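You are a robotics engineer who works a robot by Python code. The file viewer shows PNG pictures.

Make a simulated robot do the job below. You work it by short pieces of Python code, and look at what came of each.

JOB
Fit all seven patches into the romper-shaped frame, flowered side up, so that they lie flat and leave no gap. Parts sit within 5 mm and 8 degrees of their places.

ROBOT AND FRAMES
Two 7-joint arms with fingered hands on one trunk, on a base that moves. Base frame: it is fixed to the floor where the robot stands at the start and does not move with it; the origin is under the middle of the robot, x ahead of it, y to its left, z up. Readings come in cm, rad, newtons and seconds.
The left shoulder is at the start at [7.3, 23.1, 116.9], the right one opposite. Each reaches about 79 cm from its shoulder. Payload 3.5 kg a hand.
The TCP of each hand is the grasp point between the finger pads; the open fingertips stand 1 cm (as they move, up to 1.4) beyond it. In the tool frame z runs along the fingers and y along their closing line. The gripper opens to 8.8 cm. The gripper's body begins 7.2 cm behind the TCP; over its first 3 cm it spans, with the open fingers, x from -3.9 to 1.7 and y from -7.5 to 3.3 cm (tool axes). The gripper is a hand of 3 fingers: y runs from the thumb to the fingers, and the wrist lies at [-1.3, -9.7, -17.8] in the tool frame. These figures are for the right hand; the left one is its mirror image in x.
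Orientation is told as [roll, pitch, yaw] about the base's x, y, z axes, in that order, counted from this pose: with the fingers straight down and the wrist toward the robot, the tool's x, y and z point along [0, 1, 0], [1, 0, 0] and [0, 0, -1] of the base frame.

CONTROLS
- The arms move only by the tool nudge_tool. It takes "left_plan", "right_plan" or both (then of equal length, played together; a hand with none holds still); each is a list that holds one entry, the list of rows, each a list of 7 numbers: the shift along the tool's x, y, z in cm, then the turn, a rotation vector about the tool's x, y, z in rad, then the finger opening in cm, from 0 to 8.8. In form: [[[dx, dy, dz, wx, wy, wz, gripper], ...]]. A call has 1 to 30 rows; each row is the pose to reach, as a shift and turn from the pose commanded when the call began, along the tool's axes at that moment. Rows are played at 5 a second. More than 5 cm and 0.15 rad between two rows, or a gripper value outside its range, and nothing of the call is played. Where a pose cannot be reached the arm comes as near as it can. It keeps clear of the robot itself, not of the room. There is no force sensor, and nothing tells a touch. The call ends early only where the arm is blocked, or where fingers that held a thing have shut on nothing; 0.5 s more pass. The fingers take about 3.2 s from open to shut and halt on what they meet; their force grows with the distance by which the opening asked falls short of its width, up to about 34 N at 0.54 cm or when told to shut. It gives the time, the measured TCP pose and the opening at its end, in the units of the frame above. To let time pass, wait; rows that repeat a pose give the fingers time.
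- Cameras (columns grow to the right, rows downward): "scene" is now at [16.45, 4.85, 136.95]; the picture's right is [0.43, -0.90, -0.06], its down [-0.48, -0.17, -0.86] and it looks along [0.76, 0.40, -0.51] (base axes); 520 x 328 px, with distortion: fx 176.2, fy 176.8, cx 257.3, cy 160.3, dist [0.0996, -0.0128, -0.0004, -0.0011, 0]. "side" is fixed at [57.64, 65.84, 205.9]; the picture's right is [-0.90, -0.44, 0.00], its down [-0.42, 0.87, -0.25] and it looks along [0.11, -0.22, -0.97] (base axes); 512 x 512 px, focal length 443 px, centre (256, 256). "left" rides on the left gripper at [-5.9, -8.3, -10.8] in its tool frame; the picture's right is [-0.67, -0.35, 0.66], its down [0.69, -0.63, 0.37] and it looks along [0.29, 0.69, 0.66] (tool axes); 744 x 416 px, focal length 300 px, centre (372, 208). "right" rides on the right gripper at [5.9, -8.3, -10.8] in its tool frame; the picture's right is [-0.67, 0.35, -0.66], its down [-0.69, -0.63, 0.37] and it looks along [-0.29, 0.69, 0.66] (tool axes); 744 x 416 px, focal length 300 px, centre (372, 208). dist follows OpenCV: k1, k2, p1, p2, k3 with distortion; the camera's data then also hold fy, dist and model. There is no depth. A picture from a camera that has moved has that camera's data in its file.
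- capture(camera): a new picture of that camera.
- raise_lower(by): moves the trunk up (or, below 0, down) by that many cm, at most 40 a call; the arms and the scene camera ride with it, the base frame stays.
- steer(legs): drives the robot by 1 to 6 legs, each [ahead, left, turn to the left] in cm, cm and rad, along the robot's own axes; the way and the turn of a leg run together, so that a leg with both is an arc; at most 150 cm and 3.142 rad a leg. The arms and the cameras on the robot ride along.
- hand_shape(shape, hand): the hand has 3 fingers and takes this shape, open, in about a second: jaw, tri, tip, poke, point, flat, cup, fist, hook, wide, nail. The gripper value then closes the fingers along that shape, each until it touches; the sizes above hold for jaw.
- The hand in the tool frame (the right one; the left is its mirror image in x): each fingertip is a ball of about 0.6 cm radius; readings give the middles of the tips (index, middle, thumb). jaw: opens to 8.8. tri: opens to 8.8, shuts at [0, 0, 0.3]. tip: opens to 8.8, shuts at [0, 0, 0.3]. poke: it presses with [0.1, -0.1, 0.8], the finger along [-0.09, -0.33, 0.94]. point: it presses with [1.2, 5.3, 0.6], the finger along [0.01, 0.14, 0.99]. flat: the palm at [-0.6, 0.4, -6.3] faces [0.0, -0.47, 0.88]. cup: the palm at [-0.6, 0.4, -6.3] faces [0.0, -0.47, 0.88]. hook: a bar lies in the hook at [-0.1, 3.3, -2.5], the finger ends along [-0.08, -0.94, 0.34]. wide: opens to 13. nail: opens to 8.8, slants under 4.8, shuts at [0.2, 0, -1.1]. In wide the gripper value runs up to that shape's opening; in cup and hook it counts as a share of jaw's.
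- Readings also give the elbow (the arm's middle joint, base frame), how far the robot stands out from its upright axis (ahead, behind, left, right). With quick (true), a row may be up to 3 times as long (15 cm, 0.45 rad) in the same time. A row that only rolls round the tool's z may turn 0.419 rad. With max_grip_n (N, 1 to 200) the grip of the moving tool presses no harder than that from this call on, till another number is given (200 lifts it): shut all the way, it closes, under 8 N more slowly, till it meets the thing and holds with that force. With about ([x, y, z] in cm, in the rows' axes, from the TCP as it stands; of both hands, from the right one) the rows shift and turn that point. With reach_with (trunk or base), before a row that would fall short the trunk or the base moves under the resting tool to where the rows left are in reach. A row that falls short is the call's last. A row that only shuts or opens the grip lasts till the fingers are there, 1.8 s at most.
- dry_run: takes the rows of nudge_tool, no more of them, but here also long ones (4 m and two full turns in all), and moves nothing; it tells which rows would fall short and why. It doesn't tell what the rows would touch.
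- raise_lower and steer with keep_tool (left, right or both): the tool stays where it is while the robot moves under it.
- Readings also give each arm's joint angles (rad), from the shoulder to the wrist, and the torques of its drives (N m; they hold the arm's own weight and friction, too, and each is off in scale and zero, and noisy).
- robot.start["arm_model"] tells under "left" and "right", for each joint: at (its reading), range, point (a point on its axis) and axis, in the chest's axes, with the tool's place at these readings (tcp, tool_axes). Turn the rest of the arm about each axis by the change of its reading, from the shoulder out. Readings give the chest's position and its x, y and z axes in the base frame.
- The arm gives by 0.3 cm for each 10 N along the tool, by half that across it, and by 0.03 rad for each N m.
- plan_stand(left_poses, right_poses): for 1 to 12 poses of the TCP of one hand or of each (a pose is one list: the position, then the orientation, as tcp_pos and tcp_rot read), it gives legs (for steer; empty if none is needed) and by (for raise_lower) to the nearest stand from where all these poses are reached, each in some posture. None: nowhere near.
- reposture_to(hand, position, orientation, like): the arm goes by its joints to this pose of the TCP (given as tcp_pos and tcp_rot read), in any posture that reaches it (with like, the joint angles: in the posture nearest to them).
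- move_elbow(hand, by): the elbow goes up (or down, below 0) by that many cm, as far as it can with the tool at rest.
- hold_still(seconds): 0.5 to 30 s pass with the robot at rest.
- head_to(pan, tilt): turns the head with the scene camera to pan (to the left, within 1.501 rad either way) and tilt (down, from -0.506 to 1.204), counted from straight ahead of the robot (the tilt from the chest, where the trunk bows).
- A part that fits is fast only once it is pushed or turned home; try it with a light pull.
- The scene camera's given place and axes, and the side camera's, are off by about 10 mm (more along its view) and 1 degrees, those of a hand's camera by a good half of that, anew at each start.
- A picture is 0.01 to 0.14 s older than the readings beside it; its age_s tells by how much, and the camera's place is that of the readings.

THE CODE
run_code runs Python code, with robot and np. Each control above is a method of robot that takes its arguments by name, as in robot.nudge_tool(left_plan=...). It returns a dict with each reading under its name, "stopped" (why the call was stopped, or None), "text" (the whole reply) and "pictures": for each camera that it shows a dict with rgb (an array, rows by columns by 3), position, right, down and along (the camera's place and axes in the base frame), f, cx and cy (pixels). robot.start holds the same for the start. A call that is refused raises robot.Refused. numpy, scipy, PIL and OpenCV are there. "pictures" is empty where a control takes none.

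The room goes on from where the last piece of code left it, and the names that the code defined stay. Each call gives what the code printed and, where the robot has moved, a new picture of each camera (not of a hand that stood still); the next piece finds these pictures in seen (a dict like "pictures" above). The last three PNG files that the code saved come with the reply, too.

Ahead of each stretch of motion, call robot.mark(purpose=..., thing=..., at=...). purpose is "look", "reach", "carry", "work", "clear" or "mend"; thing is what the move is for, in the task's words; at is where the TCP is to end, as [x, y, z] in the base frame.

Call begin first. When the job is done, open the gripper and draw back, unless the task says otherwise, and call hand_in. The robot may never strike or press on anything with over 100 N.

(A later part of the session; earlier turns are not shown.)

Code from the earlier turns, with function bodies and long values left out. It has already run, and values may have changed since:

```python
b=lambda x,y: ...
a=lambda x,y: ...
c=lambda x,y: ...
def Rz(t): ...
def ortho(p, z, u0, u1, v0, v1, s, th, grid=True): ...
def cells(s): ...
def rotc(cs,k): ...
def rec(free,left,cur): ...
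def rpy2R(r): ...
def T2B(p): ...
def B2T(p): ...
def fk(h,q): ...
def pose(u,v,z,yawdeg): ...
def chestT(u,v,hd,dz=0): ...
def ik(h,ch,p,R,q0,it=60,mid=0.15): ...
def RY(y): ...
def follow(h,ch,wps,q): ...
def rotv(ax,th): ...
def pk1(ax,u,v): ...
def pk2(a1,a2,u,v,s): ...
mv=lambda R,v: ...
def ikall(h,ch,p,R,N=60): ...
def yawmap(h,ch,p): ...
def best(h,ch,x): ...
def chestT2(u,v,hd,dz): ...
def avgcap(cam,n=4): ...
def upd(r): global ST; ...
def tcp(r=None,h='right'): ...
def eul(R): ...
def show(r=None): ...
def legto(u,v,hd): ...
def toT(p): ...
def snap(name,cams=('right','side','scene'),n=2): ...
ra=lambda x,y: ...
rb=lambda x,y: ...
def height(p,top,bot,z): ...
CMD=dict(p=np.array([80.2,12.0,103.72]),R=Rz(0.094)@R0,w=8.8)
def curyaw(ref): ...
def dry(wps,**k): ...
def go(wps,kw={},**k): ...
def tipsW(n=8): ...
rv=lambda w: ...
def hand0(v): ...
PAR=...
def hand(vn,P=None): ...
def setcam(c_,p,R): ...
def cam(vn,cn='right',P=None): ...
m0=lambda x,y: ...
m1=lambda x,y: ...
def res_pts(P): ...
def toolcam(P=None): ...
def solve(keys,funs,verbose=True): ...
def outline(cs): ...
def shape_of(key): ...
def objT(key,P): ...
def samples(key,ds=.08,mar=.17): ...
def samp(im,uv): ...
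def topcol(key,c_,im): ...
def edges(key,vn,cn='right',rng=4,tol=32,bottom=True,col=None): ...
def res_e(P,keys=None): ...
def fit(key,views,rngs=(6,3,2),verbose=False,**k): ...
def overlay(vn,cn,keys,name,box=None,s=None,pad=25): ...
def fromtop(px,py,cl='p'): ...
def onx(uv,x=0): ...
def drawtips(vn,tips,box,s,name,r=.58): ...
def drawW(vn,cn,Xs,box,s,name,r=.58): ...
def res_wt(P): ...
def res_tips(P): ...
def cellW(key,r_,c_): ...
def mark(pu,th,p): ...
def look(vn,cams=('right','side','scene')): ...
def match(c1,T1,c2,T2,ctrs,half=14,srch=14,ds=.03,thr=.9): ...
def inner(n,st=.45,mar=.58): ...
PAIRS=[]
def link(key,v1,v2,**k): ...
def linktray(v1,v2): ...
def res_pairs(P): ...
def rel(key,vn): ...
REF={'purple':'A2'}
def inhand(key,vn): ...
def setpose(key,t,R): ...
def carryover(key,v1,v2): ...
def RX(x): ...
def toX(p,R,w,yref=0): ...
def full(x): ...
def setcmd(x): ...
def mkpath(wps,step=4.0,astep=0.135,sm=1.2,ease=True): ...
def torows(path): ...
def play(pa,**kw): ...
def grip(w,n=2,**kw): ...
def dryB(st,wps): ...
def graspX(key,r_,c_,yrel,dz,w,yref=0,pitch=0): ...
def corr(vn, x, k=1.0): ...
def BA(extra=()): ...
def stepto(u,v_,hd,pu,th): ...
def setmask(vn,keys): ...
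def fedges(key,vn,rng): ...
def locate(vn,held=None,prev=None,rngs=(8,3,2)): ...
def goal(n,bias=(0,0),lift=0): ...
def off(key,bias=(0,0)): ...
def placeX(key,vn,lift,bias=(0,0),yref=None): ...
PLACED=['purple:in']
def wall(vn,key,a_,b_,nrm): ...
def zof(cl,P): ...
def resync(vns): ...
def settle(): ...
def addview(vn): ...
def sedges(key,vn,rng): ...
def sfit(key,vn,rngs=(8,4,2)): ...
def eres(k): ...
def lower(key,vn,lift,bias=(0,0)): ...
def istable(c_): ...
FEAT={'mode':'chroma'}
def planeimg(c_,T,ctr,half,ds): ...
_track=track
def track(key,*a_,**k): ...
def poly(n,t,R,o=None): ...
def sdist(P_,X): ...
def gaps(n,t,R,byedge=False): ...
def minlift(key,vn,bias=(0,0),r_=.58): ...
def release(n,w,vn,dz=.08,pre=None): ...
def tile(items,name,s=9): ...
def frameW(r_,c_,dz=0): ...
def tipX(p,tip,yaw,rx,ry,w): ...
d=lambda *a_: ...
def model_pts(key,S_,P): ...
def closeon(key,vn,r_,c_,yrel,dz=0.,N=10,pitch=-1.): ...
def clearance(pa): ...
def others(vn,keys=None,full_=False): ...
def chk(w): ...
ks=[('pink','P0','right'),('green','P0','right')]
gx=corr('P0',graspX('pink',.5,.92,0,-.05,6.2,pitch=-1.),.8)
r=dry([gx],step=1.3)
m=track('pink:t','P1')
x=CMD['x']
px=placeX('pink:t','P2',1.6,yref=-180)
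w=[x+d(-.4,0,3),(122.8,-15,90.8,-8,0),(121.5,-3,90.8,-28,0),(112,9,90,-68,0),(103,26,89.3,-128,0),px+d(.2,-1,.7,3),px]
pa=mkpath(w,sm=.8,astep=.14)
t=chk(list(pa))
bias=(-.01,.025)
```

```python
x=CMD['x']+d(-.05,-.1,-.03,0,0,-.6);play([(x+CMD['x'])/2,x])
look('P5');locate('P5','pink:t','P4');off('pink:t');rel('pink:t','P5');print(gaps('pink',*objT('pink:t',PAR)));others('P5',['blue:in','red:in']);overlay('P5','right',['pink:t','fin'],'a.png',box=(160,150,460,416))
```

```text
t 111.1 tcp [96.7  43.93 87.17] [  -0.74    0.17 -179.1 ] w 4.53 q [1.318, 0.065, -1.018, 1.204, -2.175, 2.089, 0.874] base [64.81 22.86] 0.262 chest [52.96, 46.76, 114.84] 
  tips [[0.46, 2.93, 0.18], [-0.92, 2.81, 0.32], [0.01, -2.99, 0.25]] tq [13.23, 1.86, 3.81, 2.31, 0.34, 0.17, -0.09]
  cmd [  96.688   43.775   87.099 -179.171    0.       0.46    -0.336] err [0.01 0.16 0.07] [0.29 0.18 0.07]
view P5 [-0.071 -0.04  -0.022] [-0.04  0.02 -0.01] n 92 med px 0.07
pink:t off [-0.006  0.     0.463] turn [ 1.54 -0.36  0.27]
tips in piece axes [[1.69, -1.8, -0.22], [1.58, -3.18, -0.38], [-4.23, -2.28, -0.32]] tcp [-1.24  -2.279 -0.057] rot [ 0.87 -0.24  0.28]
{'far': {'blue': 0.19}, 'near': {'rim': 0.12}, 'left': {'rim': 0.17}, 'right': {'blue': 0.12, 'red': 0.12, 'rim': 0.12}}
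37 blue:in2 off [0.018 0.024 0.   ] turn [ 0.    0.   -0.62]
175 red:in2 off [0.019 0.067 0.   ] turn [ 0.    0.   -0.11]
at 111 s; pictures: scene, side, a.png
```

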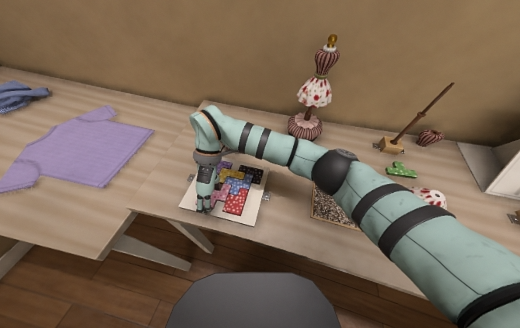

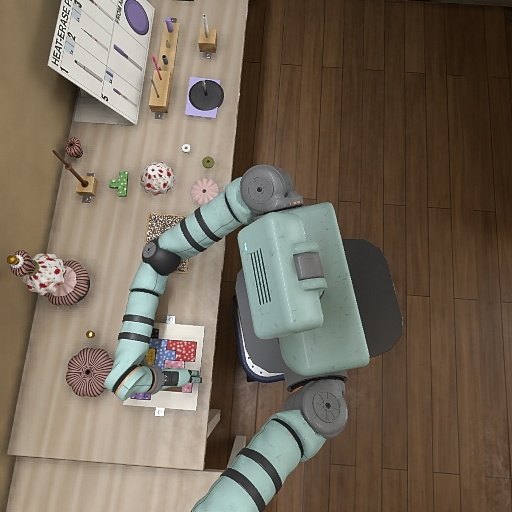

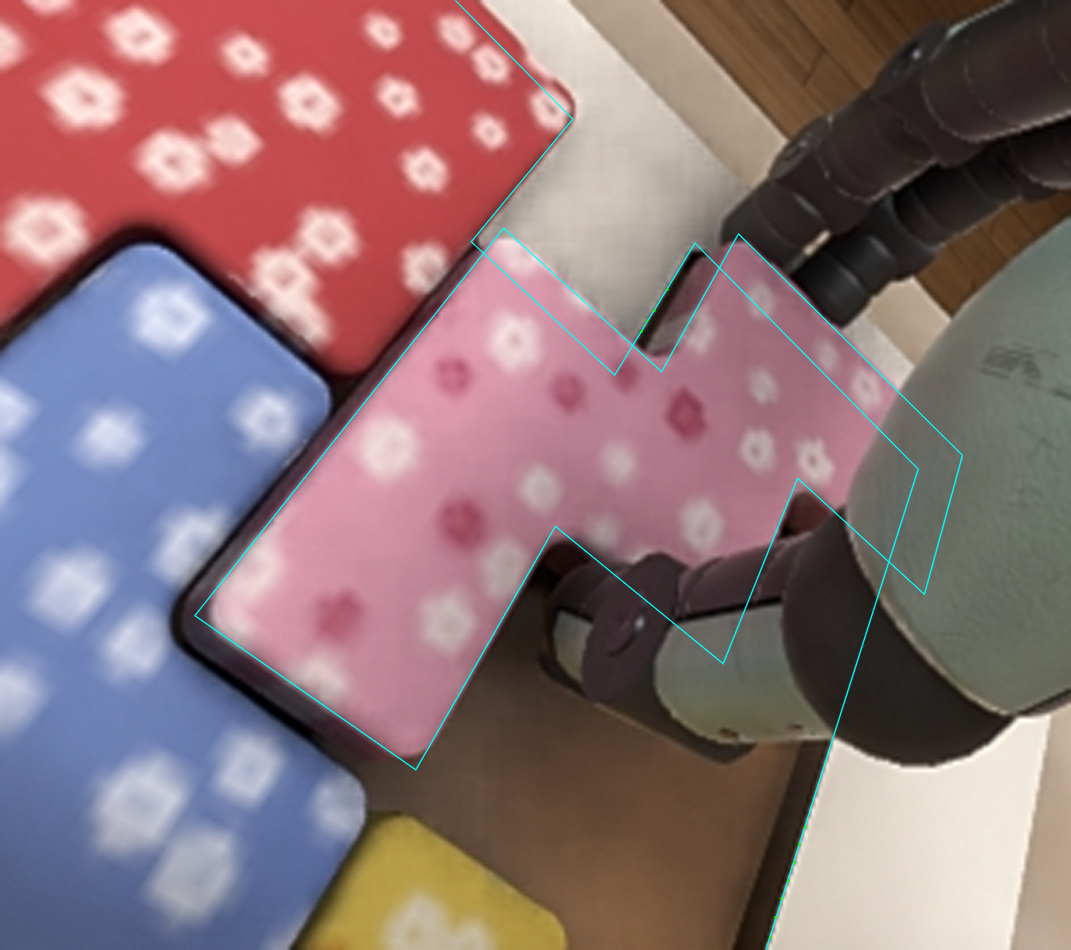

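```python
release('pink',5.9,'P6',dz=0.0,pre=[0,0,-.07,0,0,-1.0,0]);others('P6',['blue:in','red:in'])
for k in('blue:in','red:in'):PAR[k][:3]=PAR[k+'2']
print(gaps('green',*goal('green')))
```

```text
t 113.0 tcp [96.71 43.89 87.12] [   0.29    0.46 -179.1 ] w 6.03 q [1.328, 0.058, -1.026, 1.189, -2.175, 2.098, 0.874] base [64.81 22.86] 0.262 chest [52.97, 46.75, 114.84] 
  tips [[0.54, 3.55, 0.41], [-0.88, 3.48, 0.28], [0.04, -3.57, 0.31]] tq [13.55, 1.51, 3.97, 1.95, 0.34, 0.19, -0.13]
  cmd [  96.688   43.775   87.029 -179.171    5.9     -0.54    -0.336] err [0.03 0.12 0.09] [ 0.26 -0.13  0.07]
view P6 [-0.059 -0.038 -0.041] [-0.02  0.01 -0.03] n 93 med px 0.07
pink:in [95.541 41.511] yaw -178.43 (np.float64(-0.004), array([-0.05, -0.01])) n 72 med px 0.04
pink:in off [ 0.001  0.037 -0.004] turn [-0.05 -0.01  1.19]
tips in piece axes [[2.3, -1.7, -0.07], [2.22, -3.12, 0.05], [-4.82, -2.12, 0.08]] tcp [-1.251 -2.203  0.362] rot [ 0.31  0.37 -0.68]
{'far': {'blue': 0.14}, 'near': {'rim': 0.06}, 'left': {'rim': 0.13}, 'right': {'blue': 0.2, 'red': 0.16, 'rim': 0.12}}
37 blue:in2 off [0.016 0.021 0.   ] turn [ 0.    0.   -0.63]
176 red:in2 off [0.017 0.067 0.   ] turn [ 0.    0.   -0.14]
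{'far': {'purple': 0.25, 'yellow': 0.24, 'pink': 0.31}, 'near': {'pink': 0.19, 'rim': 0.38}, 'left': {'rim': 0.15}, 'right': {'yellow': 0.25, 'pink': 0.08}}
at 113 s; pictures: scene, right, side, a.png
```

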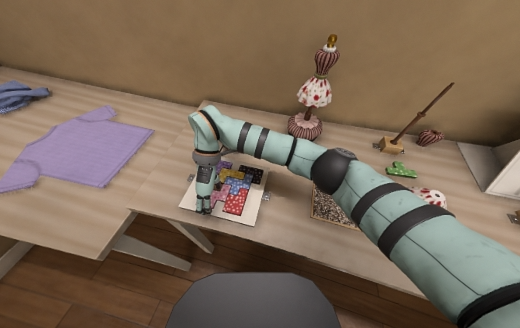

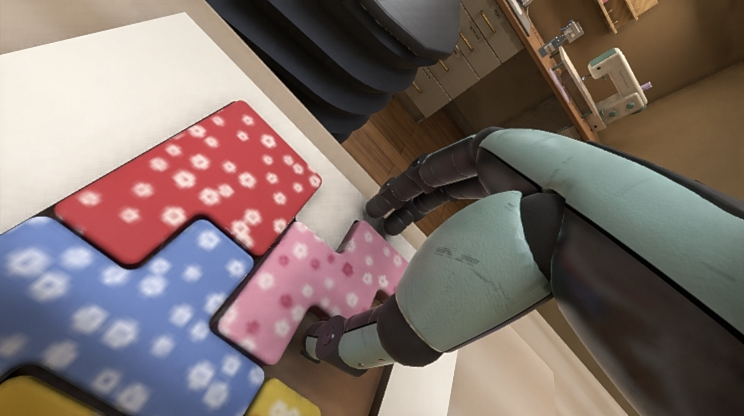

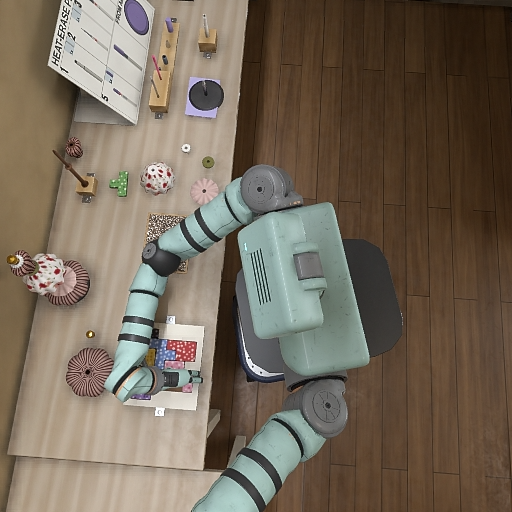

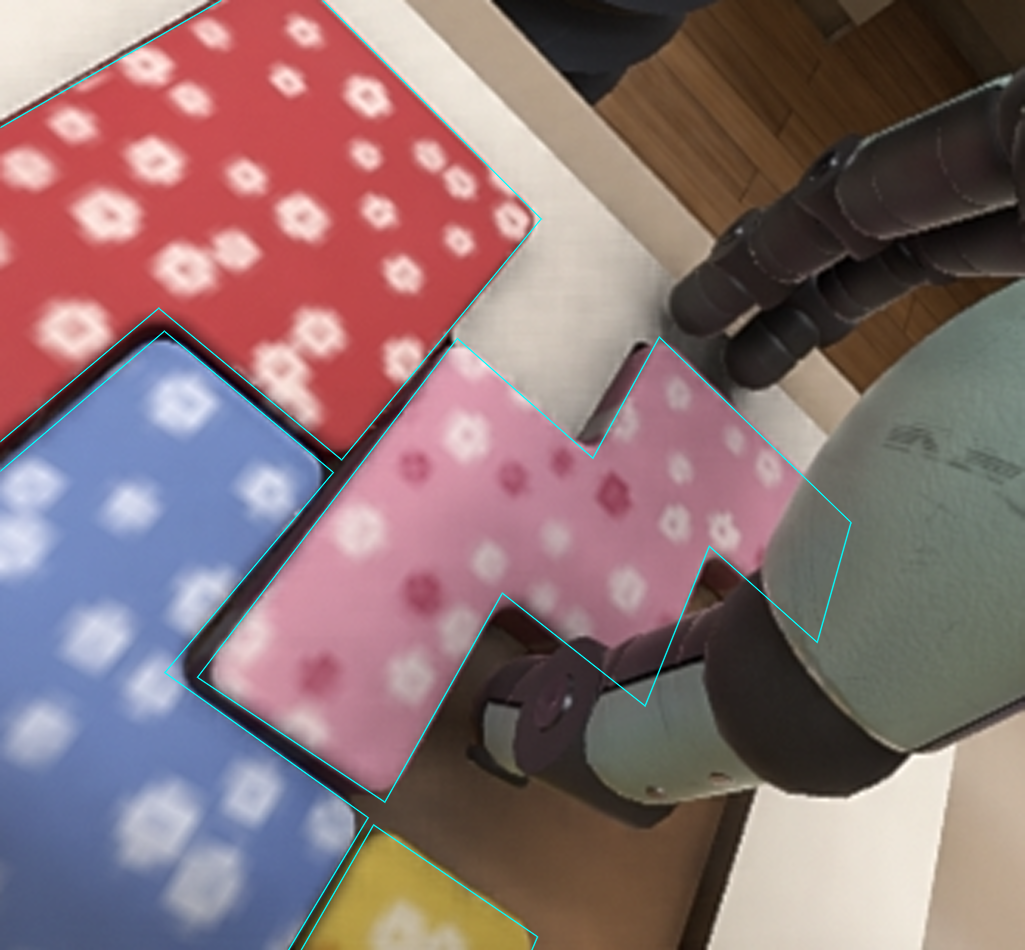

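```python
TH2=np.array([0.02,-3.6,.28]);x=CMD['x'];tp=x[:3]+RX(x)@TH2
rows=[tipX(tp+[0,dv,dz],TH2,x[3],x[5],x[6]+dr,x[4]) for dv,dz,dr in((-.04,-.15,2.2),(-.14,-.33,4.2),(-.3,-.33,4.2),(-.42,-.33,4.2))]
print([(r_[:3]+RX(r_)@[0,3.5,.3]).round(2) for r_ in [x]+rows]);t=chk(rows);assert t.startswith('every'),t
mark('work','pink patch',rows[-1]);play(rows)
look('P7');locate('P7');others('P7',['blue:in','red:in','pink:in'],True);rel('pink:in2','P7')
for k in('blue:in','red:in','pink:in'):PAR[k][:3]=PAR[k+'2'][:3];PAR[k][3:]=0
print(gaps('green',*goal('green')))
```

```text
[array([93.19, 43.72, 86.71]), array([93.19, 43.68, 86.83]), array([93.21, 43.58, 86.9 ]), array([93.21, 43.42, 86.9 ]), array([93.21, 43.3 , 86.9 ])]
t 114.1 tcp [96.76 43.3  87.18] [   0.57   -3.72 -179.1 ] w 6.03 q [1.319, 0.063, -1.023, 1.147, -2.129, 2.122, 0.824] base [64.81 22.86] 0.262 chest [52.97, 46.74, 114.84] 
  tips [[0.54, 3.55, 0.41], [-0.88, 3.48, 0.28], [0.04, -3.57, 0.31]] tq [14.09, 1.39, 3.46, 1.64, 0.44, 0.3, -0.13]
  cmd [  96.717   43.356   86.962 -179.171    5.9     -0.54     3.864] err [ 0.04 -0.05  0.22] [-0.09 -0.15  0.09]
view P7 [-0.111 -0.026 -0.06 ] [-0.07  0.05  0.02] n 95 med px 0.09
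40 blue:in2 off [ 0.028 -0.045 -0.027] turn [ 0.02 -0.07  0.05]
175 red:in2 off [0.017 0.026 0.015] turn [ 0.1  -0.17 -0.64]
68 pink:in2 off [ 0.052 -0.101  0.006] turn [-0.15 -0.08 -1.06]
tips in piece axes [[2.31, -1.19, 0.13], [2.27, -2.61, 0.25], [-4.79, -1.89, -0.24]] tcp [-1.246 -1.833  0.302] rot [ 0.51 -3.8   1.59]
{'far': {'purple': 0.25, 'yellow': 0.24}, 'near': {'pink': 0.07, 'rim': 0.38}, 'left': {'rim': 0.15}, 'right': {'yellow': 0.25, 'pink': 0.29}}
at 114 s; pictures: scene, right, side
```

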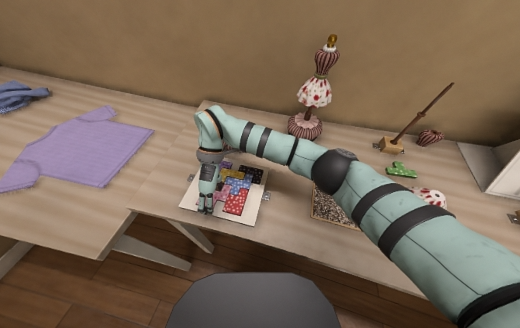

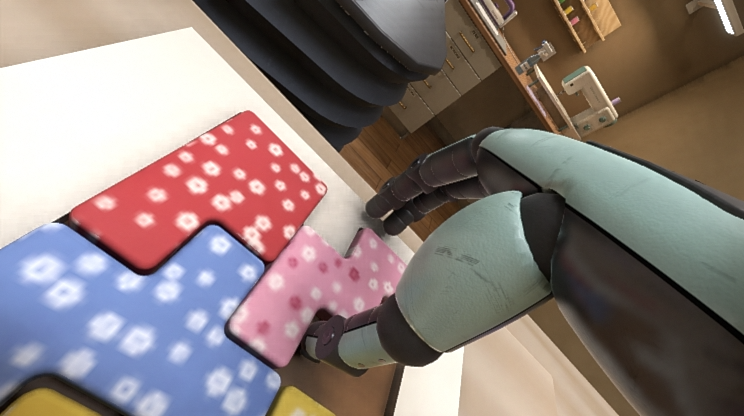

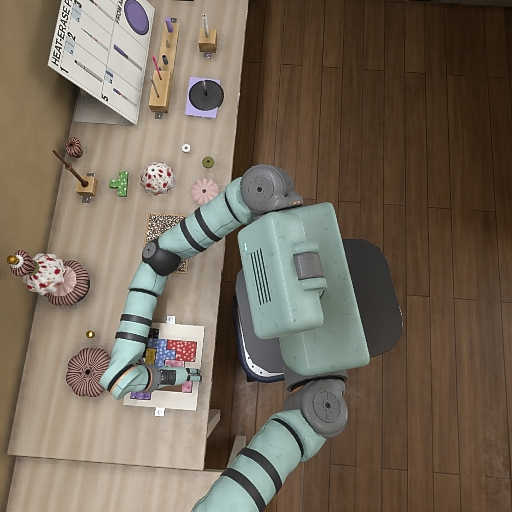

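```python
x=CMD['x'].copy();rows=[x+d(a_,b_,-.04) for a_,b_ in((0,.3),(-.12,.65),(-.36,.8),(-.53,.8))];t=chk(rows);assert t.startswith('every'),t
mark('work','pink patch',rows[-1]);play(rows)
look('P8');locate('P8');others('P8',['blue:in','red:in','pink:in'],True);rel('pink:in2','P8')
for k in('blue:in','red:in','pink:in'):PAR[k][:3]=PAR[k+'2'][:3];PAR[k][3:]=0
print(gaps('green',*goal('green')))
gp=graspX('green',.5,.93,0,0,6.2);print(gp)
for st in[(64,28,.3),(65,28,.28),(65,27,.3),(64,29,.27),(66,27,.27)]:
    print(st,dryB(st,[(97,44,90,-180),(104,28,91,-115),(113,8,91,-45),(122,-7.6,91,5),(122,-7.6,86.3,5),(122,-7.6,90.5,5),(120,2,90.5,-15),(112,15,90,-40),(105,38,89,-80),(100.6,45.5,88.5,-90),(100.6,45.5,87.5,-90)])[:200])
```

```text
t 115.2 tcp [96.1  44.08 87.04] [   0.57   -3.72 -179.1 ] w 6.05 q [1.328, 0.033, -1.023, 1.121, -2.129, 2.112, 0.829] base [64.81 22.86] 0.262 chest [52.97, 46.76, 114.84] 
  tips [[0.54, 3.55, 0.41], [-0.88, 3.48, 0.28], [0.02, -3.7, 0.3]] tq [13.53, 1.97, 3.67, 2.25, 0.41, 0.22, -0.07]
  cmd [  96.187   44.156   86.922 -179.171    5.9     -0.54     3.864] err [-0.09 -0.07  0.12] [-0.09 -0.15  0.09]
view P8 [-0.07   0.025 -0.003] [-0.02  0.02 -0.  ] n 93 med px 0.05
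28 blue:in2 off [ 0.026 -0.061 -0.038] turn [ 0.3  -0.06 -0.01]
176 red:in2 off [0.013 0.018 0.01 ] turn [ 0.14 -0.12 -0.71]
73 pink:in2 off [-0.085 -0.096  0.007] turn [-0.06 -0.1  -0.07]
tips in piece axes [[2.76, -2.09, 0.08], [2.7, -3.51, 0.19], [-4.48, -2.68, -0.3]] tcp [-0.804 -2.666  0.245] rot [ 0.59 -3.84  0.59]
{'far': {'purple': 0.25, 'yellow': 0.24}, 'near': {'pink': 0.28, 'rim': 0.38}, 'left': {'rim': 0.15}, 'right': {'yellow': 0.25, 'pink': 0.3}}
[121.998  -7.917  86.341   4.73    6.2     0.      0.   ]
(64, 28, 0.3) every row is in reach
(65, 28, 0.28) every row is in reach
(65, 27, 0.3) every row is in reach
(64, 29, 0.27) every row is in reach
(66, 27, 0.27) every row is in reach
at 115 s; pictures: scene, right, side
```

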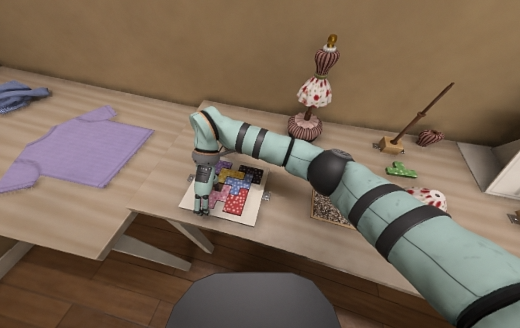

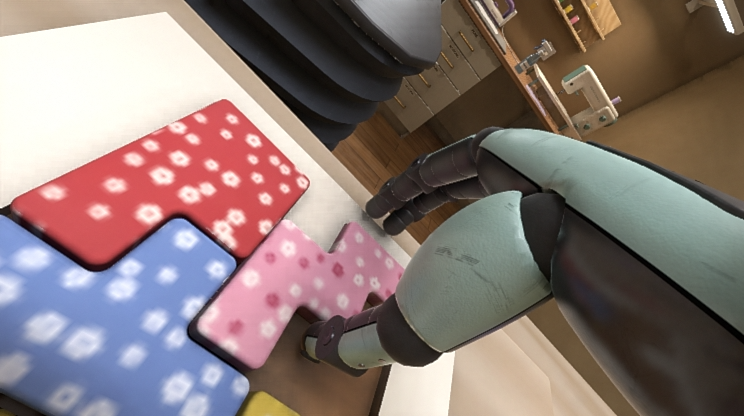

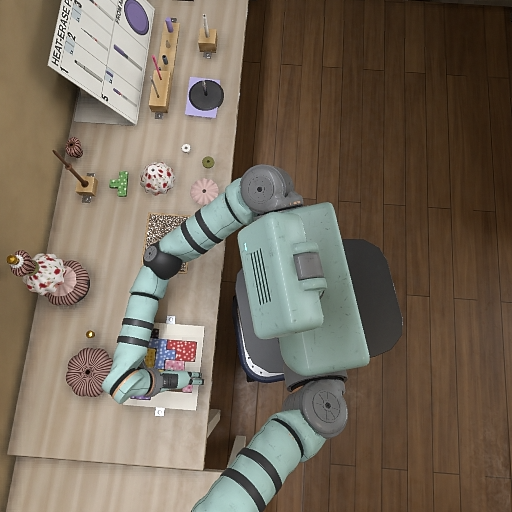

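```python
x=CMD['x'].copy();top=np.r_[x[0]+.8,x[1],90.3,x[3],6.2,0,1.5]
mark('clear','pink patch',top);play([x+d(.35,0,.15),x+d(.55,0,.9),.3*x+.7*top,top])
stepto(65,27.6,.285,'reach','green patch')
hx=graspX('green',.5,.93,0,3.,6.2,pitch=-1.)
w=[(104,28,91,-115,6.2),(114,7,91.5,-42,6.2),(122,-2,91.3,-8,6.2),hx+d(0,0,1.5),hx];pa=mkpath(w,sm=.7,astep=.142);print(len(pa),clearance(pa));t=chk(list(pa));print(t)
t2=chk(w+[hx-d(0,0,3),hx,(120,2,90.5,-15),(112,15,90,-40),(105,38,89,-80),(100.6,45.5,88.5,-90),(100.6,45.7,87.5,-92)]);print(t2)
assert t.startswith('every') and t2.startswith('every') and len(pa)<=30
mark('reach','green patch',hx-d(0,0,3));play(pa)
look('G0');r0=PAR['green'].copy();sfit('green','G0',(8,4,2,2));print(r0);overlay('G0','right',['green'],'a.png',pad=40)
```

```text
t 116.4 tcp [97.15 44.   90.37] [   0.06   -1.43 -179.05] w 6.31 q [1.37, 0.059, -0.972, 1.175, -2.166, 2.175, 0.846] base [64.81 22.86] 0.262 chest [52.97, 46.74, 114.84] 
  tips [[0.56, 3.72, 0.35], [-0.82, 3.77, 0.23], [0.02, -3.7, 0.3]] tq [14.69, 1.99, 3.36, 1.87, 0.41, 0.31, -0.16]
  cmd [  96.987   44.156   90.3   -179.171    6.2      0.       1.5  ] err [ 0.16 -0.16  0.07] [-0.08 -0.07  0.13]
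t 117.9 tcp [96.74 49.56 90.31] [   0.23   -1.49 -177.78] w 6.31 q [1.37, 0.061, -0.972, 1.178, -2.166, 2.175, 0.848] base [65.09 28.09] 0.282 chest [51.37, 51.51, 114.79] 
  tips [[0.56, 3.72, 0.35], [-0.82, 3.77, 0.23], [0.02, -3.7, 0.3]] tq [13.8, 1.96, 3.89, 1.98, 0.34, 0.16, -0.07]
[  96.834   50.024   90.3   -178.025    6.2     -0.03     1.5  ]
25 {'rod': 1.8, 'block': 1.4, 'cone': 2.3, 'conetop': 4.4}
every row is in reach
every row is in reach
t 123.9 tcp [122.13  -8.3   89.51] [ 0.   -0.74  4.7 ] w 6.31 q [1.71, 1.894, -2.126, 1.911, -2.239, 0.497, -2.29] base [65.09 28.06] 0.282 chest [51.62, 50.99, 114.71] 
  tips [[0.56, 3.72, 0.35], [-0.82, 3.77, 0.23], [0.02, -3.7, 0.3]] tq [6.53, 2.31, 4.09, -0.43, -0.19, -0.37, -0.09]
  cmd [121.998  -7.917  89.341   4.73    6.2     0.082  -0.997] err [ 0.13 -0.38  0.17] [-0.02  0.25 -0.03]
('green', 'G0', 'right') [123.105  -5.301   0.08 ] {(0, 0): (13, 0.01), (1, 1): (13, -0.66), (2, 0): (19, -0.65), (2, 1): (32, 0.2), (5, 0): (13, -0.2), (6, 0): (13, -0.28), (7, 0): (8, -0.25), (7, 1): (13, 0.26)}
[123.094  -5.401   0.083]
at 124 s; pictures: scene, right, left, side, a.png
```

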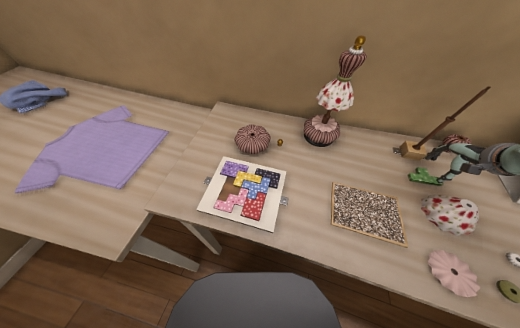

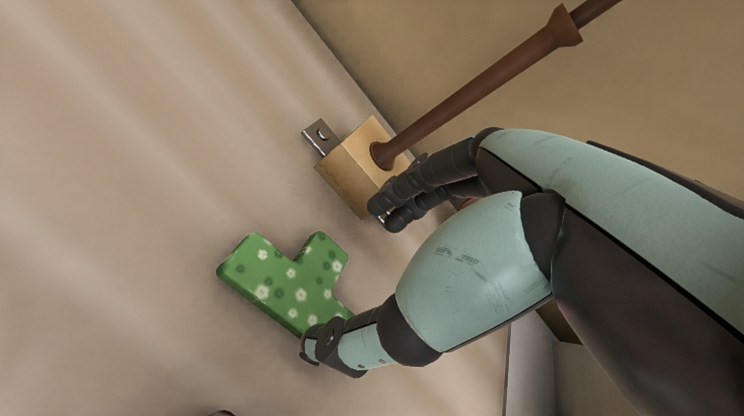

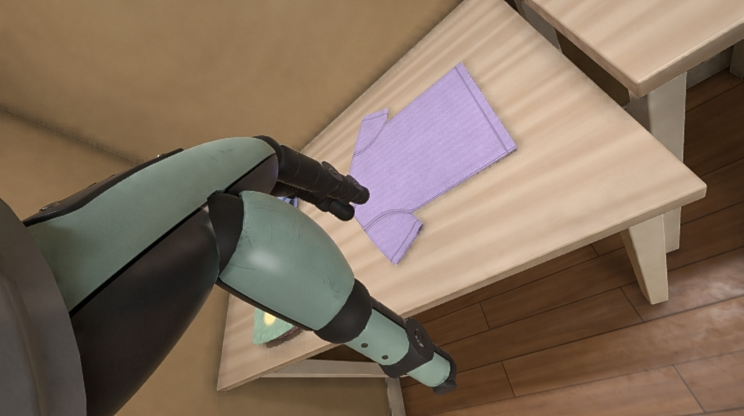

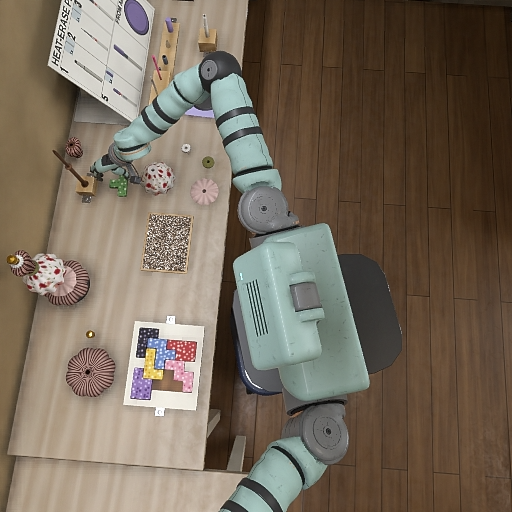

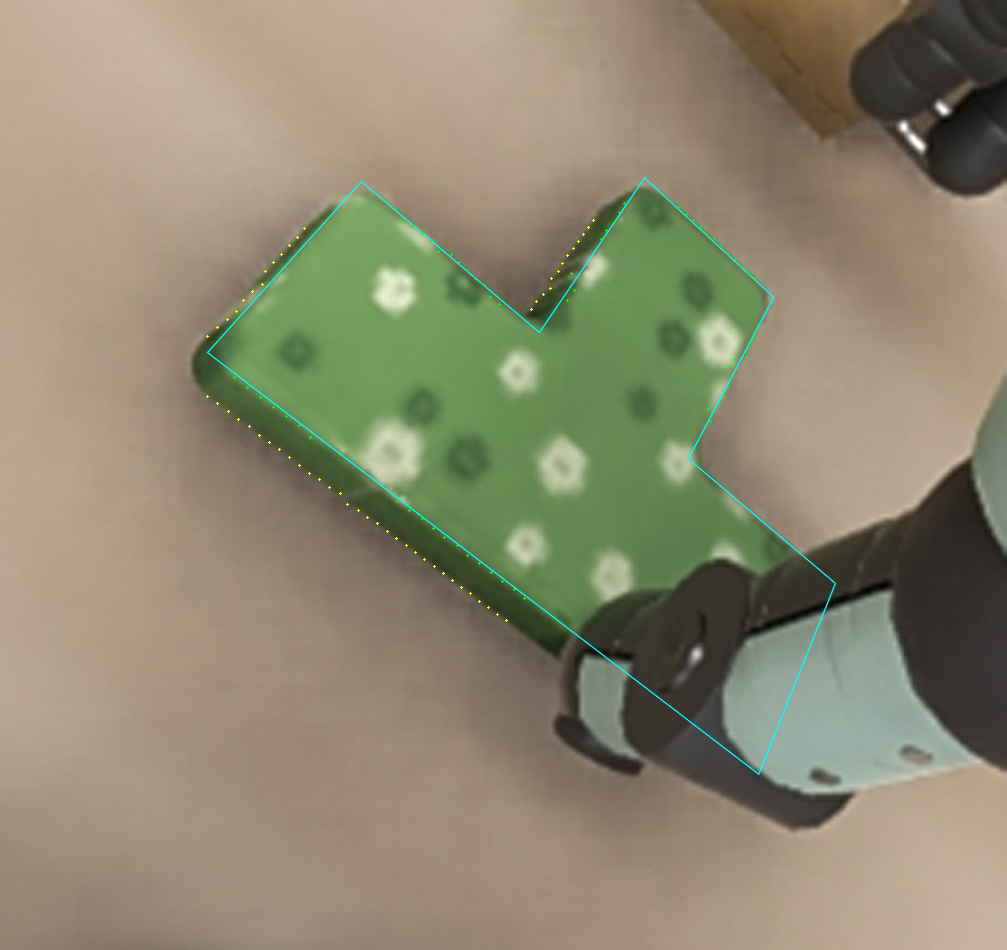

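```python
PAIRS0=PAIRS;PAIRS=[];FEAT['mode']='log';link('green','G0','P0',thr=.85);ks=[('pink','P0','right'),('green','P0','right'),('green','G0','right')]
solve(['v_G0','green'],[lambda P:res_e(P,ks[1:2])*.3,lambda P:res_e(P,ks[2:])*.6,lambda P:res_pairs(P)*.6]);eres(ks[2]);REF['green']='G0';rel('green','G0')
def track(key,*a_,**k):
    FEAT['mode']='log' if shape_of(key) in('navy','purple','green') else 'chroma';return _track(key,*a_,**k)
setcmd(CMD['x']+d(.05,-.35,.05))
gx=corr('G0',graspX('green',.5,.93,0,-.04,6.2,pitch=-1.),.8);r=dry([gx],step=1.3);assert r['text'].startswith('every');go([gx],step=1.3)
look('G1',('right',));PAR['green:t']=np.r_[PAR['green'],0,0,0];m=track('green:t','G1');rel('green:t','G1')
assert m is not None
closeon('green:t','G1',.5,.93,0,dz=-.06)
look('G2',('right',));track('green:t','G2');rel('green:t','G2');overlay('G2','right',['green:t'],'a.png',pad=50)
```

```text
Traceback (most recent call last):
  File "code17", line 61, in solve
    o=least_squares(f,np.concatenate([PAR[k] for k in keys]),x_scale='jac',max_nfev=40);PAR.update(un(o.x));sg=np.sqrt(np.diag(np.linalg.pinv(o.jac.T@o.jac)))
  File "code17", line 60, in f
    P=un(x);return np.concatenate([rob(g(P)) for g in funs]+[(P[k]-PRI[k][0])/PRI[k][1] for k in keys if k in PRI])
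                                       ~^^^
  File "code84", line 3, in <lambda>
    solve(['v_G0','green'],[lambda P:res_e(P,ks[1:2])*.3,lambda P:res_e(P,ks[2:])*.6,lambda P:res_pairs(P)*.6]);eres(ks[2]);REF['green']='G0';rel('green','G0')
                                                                                              ~~~~~~~~~^^^
  File "code25", line 44, in res_pairs
    return np.concatenate(o)
           ~~~~~~~~~~~~~~^^^
ValueError: need at least one array to concatenate
at 124 s; pictures: none, as the robot has not moved
```

```python
solve(['v_G0','green'],[lambda P:res_e(P,ks[1:2])*.3,lambda P:res_e(P,ks[2:])*.6]);eres(ks[2]);REF['green']='G0';rel('green','G0')
def track(key,*a_,**k):
    FEAT['mode']='log' if shape_of(key) in('navy','purple','green') else 'chroma';return _track(key,*a_,**k)
setcmd(CMD['x']+d(.05,-.35,.05))
gx=corr('G0',graspX('green',.5,.93,0,-.04,6.2,pitch=-1.),.8);r=dry([gx],step=1.3);assert r['text'].startswith('every');go([gx],step=1.3)
look('G1',('right',));PAR['green:t']=np.r_[PAR['green'],0,0,0];m=track('green:t','G1');rel('green:t','G1')
assert m is not None
closeon('green:t','G1',.5,.93,0,dz=-.06)
look('G2',('right',));track('green:t','G2');rel('green:t','G2');overlay('G2','right',['green:t'],'a.png',pad=50)
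```

```text
v_G0 [ 0.016 -0.108 -0.036 -0.     0.001  0.   ] +- [0.014 0.012 0.024 0.001 0.001 0.001]
green [123.097  -5.4     0.081] +- [0.013 0.007 0.002]
rms [0.5, 0.69]
('green', 'G0', 'right') [123.097  -5.4     0.081] {(0, 0): (13, 0.03), (1, 1): (13, -0.56), (2, 0): (19, -0.58), (2, 1): (32, 0.29), (5, 0): (13, -0.09), (6, 0): (13, -0.08), (7, 0): (8, -0.24), (7, 1): (13, 0.27)}
tips in piece axes [[2.62, -2.41, 2.83], [2.67, -3.79, 2.96], [-4.8, -2.95, 2.79]] tcp [-1.106 -2.967  3.138] rot [-0.06 -0.72 -0.02]
5 rows: every row is in reach
right fingertips at the last pose, as now bent (base frame): [[119.3, 40.0, 85.9], [119.9, 38.8, 86.0], [112.9, 36.2, 85.9]]
t 125.5 tcp [122.02  -7.86  86.13] [ 0.   -1.32  5.22] w 6.31 q [1.602, 1.822, -2.122, 1.892, -2.475, 0.415, -1.997] base [65.09 28.06] 0.282 chest [51.6, 50.98, 114.71] 
  tips [[0.56, 3.72, 0.35], [-0.82, 3.77, 0.23], [0.02, -3.7, 0.3]] tq [6.16, 3.28, 3.91, -0.64, -0.13, -0.24, -0.07]
  cmd [121.848  -7.77   86.23    4.736   6.2     0.147  -1.216] err [ 0.18 -0.09 -0.1 ] [-0.04 -0.1   0.48]
green:t [123.173  -5.296] yaw 4.69 (np.float64(-0.085), array([-0.28, -0.1 ])) n 43 med px 0.09
tips in piece axes [[2.46, -1.87, -0.34], [2.52, -3.25, -0.23], [-4.96, -2.48, -0.46]] tcp [-1.266 -2.467 -0.075] rot [ 0.3  -1.25  0.47]
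grasp error [ 0.038 -0.047 -0.014]
t 127.2 tcp [122.03  -7.86  86.13] [-0.06 -1.26  5.16] w 4.51 q [1.602, 1.822, -2.122, 1.892, -2.475, 0.417, -1.997] base [65.09 28.06] 0.282 chest [51.61, 50.98, 114.71] 
  tips [[0.52, 2.7, 0.26], [-0.94, 2.78, 0.28], [0.16, -2.96, 0.2]] tq [6.56, 3.55, 3.9, -0.73, -0.12, -0.34, -0.11]
  cmd [121.848  -7.77   86.23    4.736   0.      0.147  -1.216] err [ 0.18 -0.09 -0.1 ] [-0.1  -0.05  0.42]
green:t [123.191  -5.34 ] yaw 3.93 (np.float64(-0.04), array([ 0.24, -0.07])) n 41 med px 0.08
tips in piece axes [[1.45, -1.86, -0.33], [1.56, -3.32, -0.34], [-4.21, -2.34, -0.39]] tcp [-1.248 -2.435 -0.123] rot [-0.23 -1.2   1.21]
at 127 s; pictures: scene, right, side, a.png
```

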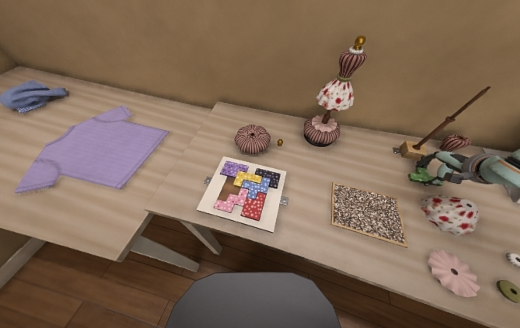

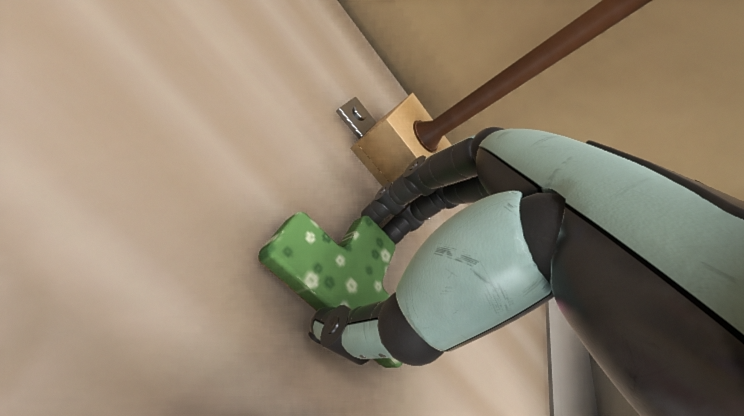

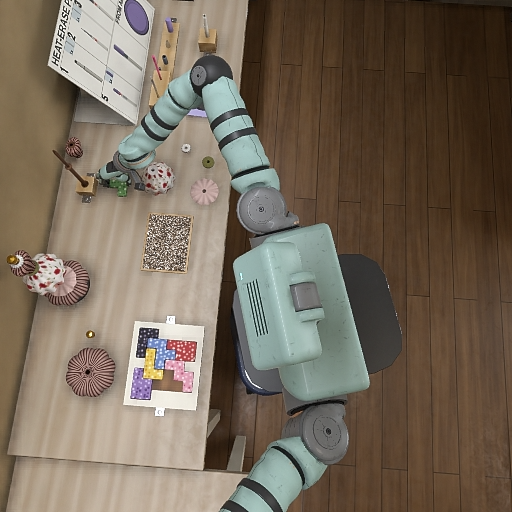

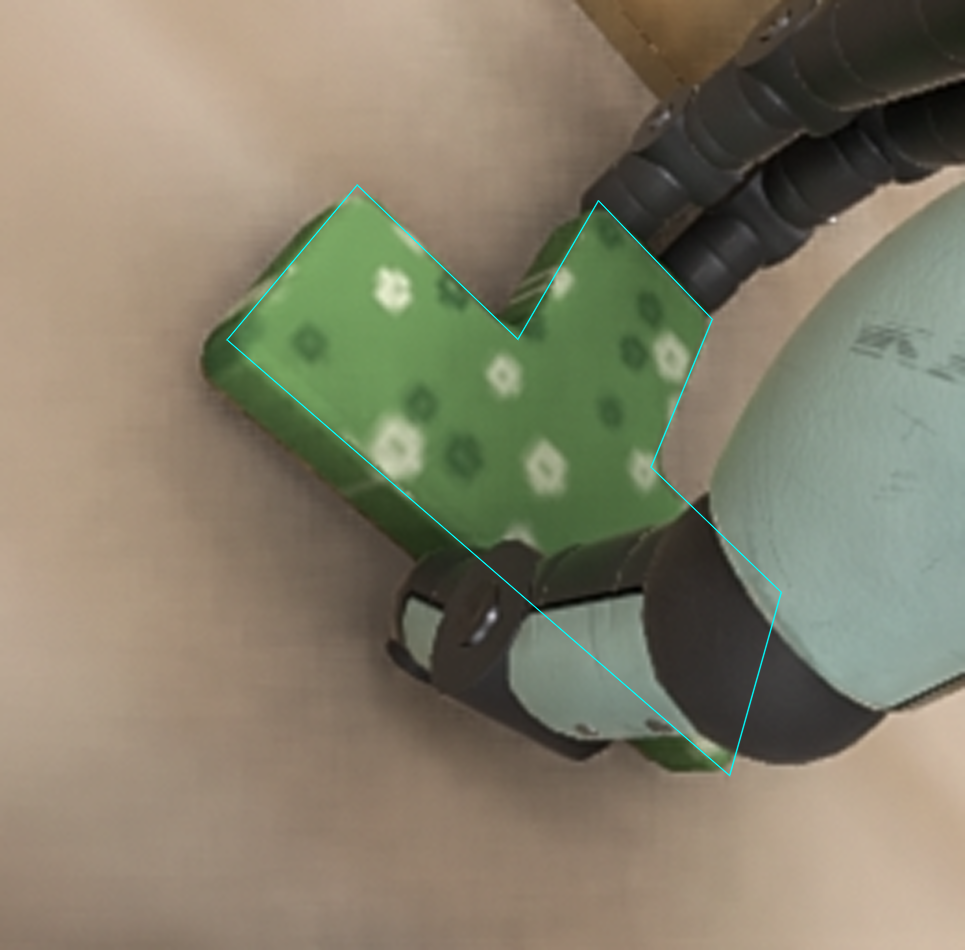

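```python
x=CMD['x'];px=placeX('green:t','G2',1.7,yref=-90);print(px)
w=[x+d(-.2,.2,3.2),(120,2,89.8,-15,0),(112,15,89.6,-40,0),(104.5,38,89.3,-78,0),px+d(.1,-.3,.7,1),px];pa=mkpath(w,sm=.8);print(len(pa),clearance(pa));t=chk(list(pa));print(t)
assert t.startswith('every') and len(pa)<=30
mark('carry','green patch',placeX('green:t','G2',.9,yref=-90));play(pa)
look('G3');locate('G3','green:t','G2');off('green:t');rel('green:t','G3');others('G3');overlay('G3','right',['green:t','fin','fout']+PLACED,'a.png',box=(0,30,600,416))
```

```text
[100.833  45.398  88.378 -88.417   0.     -1.208   0.196]
18 {'rod': 2.2, 'block': 1.4, 'cone': 2.1, 'conetop': 4.2}
every row is in reach
t 131.3 tcp [100.67  45.43  88.35] [ -0.52  -1.15 -88.17] w 4.47 q [1.796, -0.01, -1.613, 1.134, -2.272, 2.449, -0.787] base [65.09 28.06] 0.282 chest [51.51, 51.3, 114.78] 
  tips [[0.52, 2.7, 0.26], [-0.94, 2.78, 0.28], [0.16, -2.96, 0.2]] tq [14.07, 4.15, 3.4, -0.73, -0.07, 0.34, -0.11]
  cmd [100.833  45.398  88.378 -88.417   0.     -1.208   0.196] err [-0.17  0.03 -0.03] [0.05 0.29 0.23]
view G3 [-0.028 -0.043 -0.113] [-0.01 -0.01  0.01] n 180 med px 0.16
green:t off [-0.103  0.02   1.629] turn [ 0.11 -0.21 -0.04]
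tips in piece axes [[1.45, -1.85, -0.33], [1.57, -3.31, -0.33], [-4.2, -2.35, -0.39]] tcp [-1.239 -2.437 -0.123] rot [-0.69 -1.32  1.46]
97 purple:in2 off [ 0.025 -0.107  0.   ] turn [0.  0.  0.4]
47 navy:in2 off [ 0.062 -0.084  0.   ] turn [ 0.    0.   -0.03]
40 yellow:in2 off [ 0.036 -0.021  0.   ] turn [0.   0.   0.34]
58 blue:in2 off [ 0.016 -0.021  0.   ] turn [ 0.    0.   -0.07]
13 red:in2 off [0.001 0.055 0.   ] turn [ 0.    0.   -0.63]
9 pink:in2 off [-0.108 -0.074  0.   ] turn [ 0.    0.   -0.01]
at 131 s; pictures: scene, right, side, a.png
```

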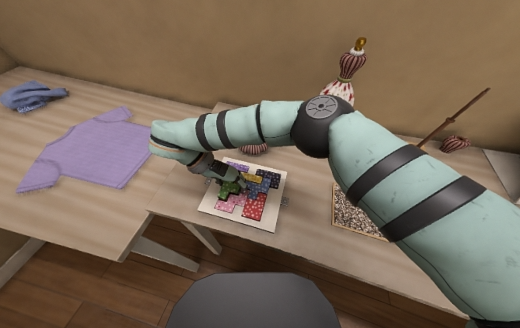

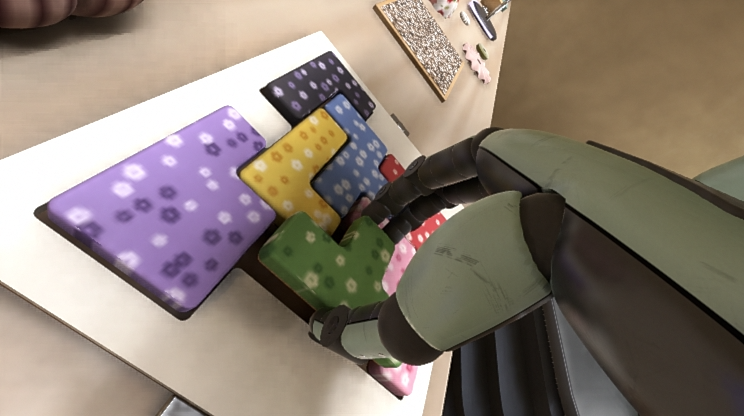

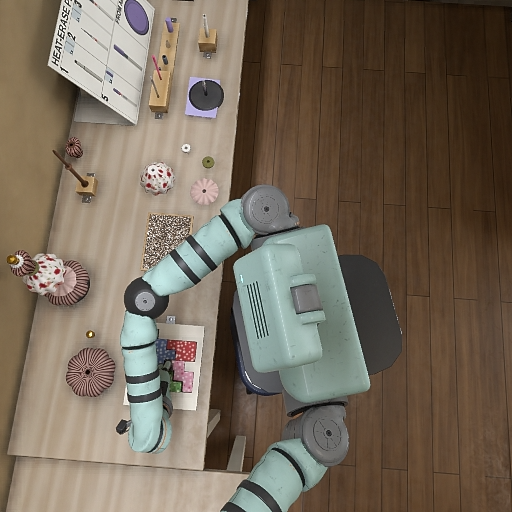

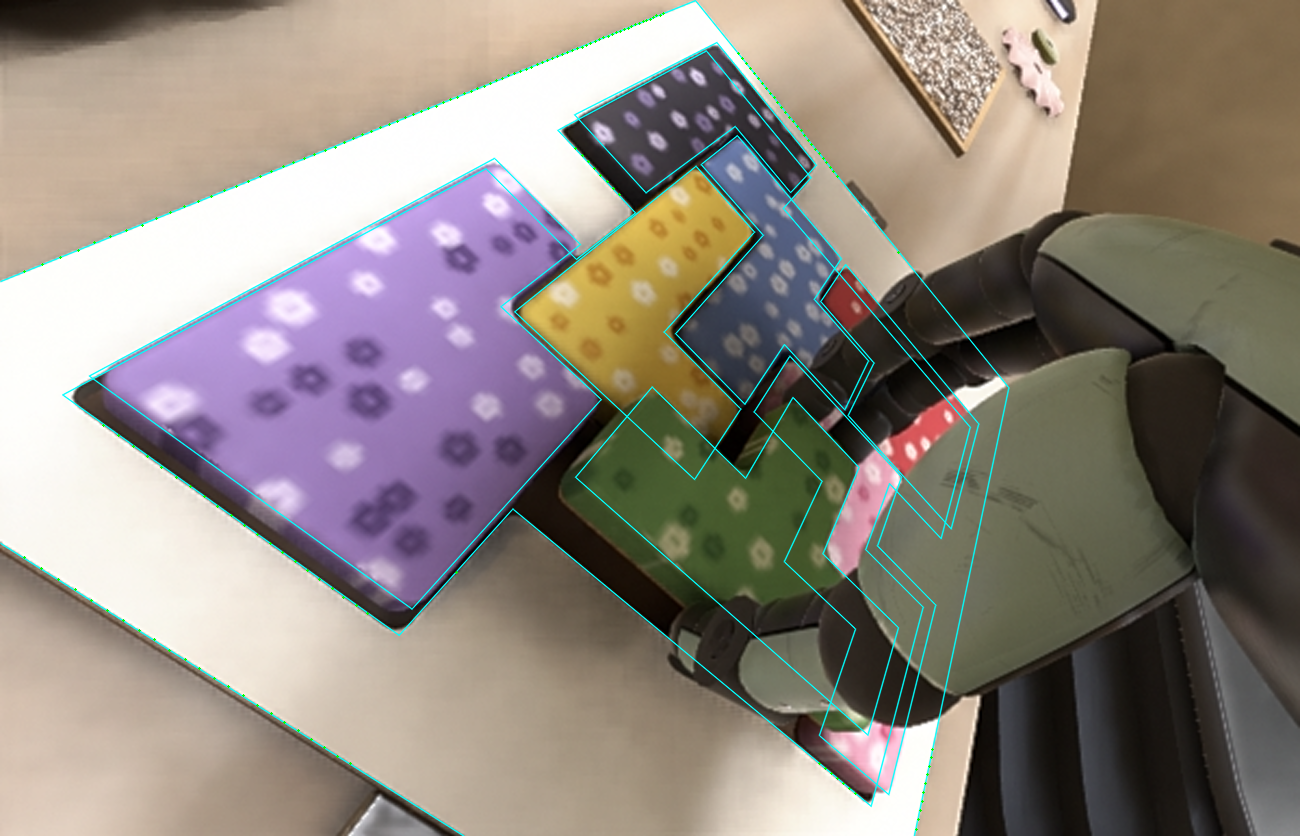

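```python
for k in('purple:in','yellow:in','navy:in'):PAR[k][:3]=PAR[k+'2'][:3]
bias=(-.04,-.04);print(gaps('green',*goal('green',bias)),minlift('green:t','G3',bias))
lower('green:t','G3',minlift('green:t','G3',bias).max()+.02,bias)
look('G4');locate('G4','green:t','G3');off('green:t');rel('green:t','G4');print(gaps('green',*objT('green:t',PAR)));others('G4',['purple:in','yellow:in']);overlay('G4','right',['green:t','fin'],'a.png',box=(190,150,470,416))
```

```text
{'far': {'purple': 0.26, 'yellow': 0.26}, 'near': {'pink': 0.24}, 'left': {'rim': 0.19}, 'right': {'yellow': 0.19, 'pink': 0.26}} [0.907 0.907 0.362]
shift [ 0.07 -0.06 -0.7   0.04  0.   -0.11  0.2 ]
t 132.8 tcp [100.7   45.12  87.63] [ -0.23  -1.26 -88.17] w 4.47 q [1.78, -0.007, -1.618, 1.145, -2.278, 2.436, -0.77] base [65.09 28.06] 0.282 chest [51.49, 51.3, 114.78] 
  tips [[0.52, 2.7, 0.26], [-0.94, 2.78, 0.28], [0.16, -2.96, 0.2]] tq [13.42, 4.07, 3.32, -0.45, 0.03, 0.16, -0.15]
  cmd [100.898  45.338  87.677 -88.377   0.     -1.314   0.401] err [-0.2  -0.21 -0.05] [ 0.05 -0.21  0.2 ]
view G4 [-0.065 -0.039 -0.026] [-0.01 -0.03 -0.06] n 179 med px 0.15
green:t off [-0.064 -0.292  0.96 ] turn [-0.17 -0.41 -0.12]
tips in piece axes [[1.46, -1.85, -0.34], [1.58, -3.31, -0.34], [-4.18, -2.36, -0.39]] tcp [-1.226 -2.441 -0.128] rot [-0.59 -1.13  1.5 ]
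{'far': {'purple': 0.29, 'yellow': 0.17, 'blue': 0.37, 'pink': 0.25}, 'near': {'pink': 0.21}, 'left': {}, 'right': {'yellow': -0.07, 'pink': 0.01}}
100 purple:in2 off [ 0.028 -0.106  0.   ] turn [0.   0.   0.39]
41 yellow:in2 off [ 0.044 -0.03   0.   ] turn [0.   0.   0.32]
at 133 s; pictures: scene, right, side, a.png
```

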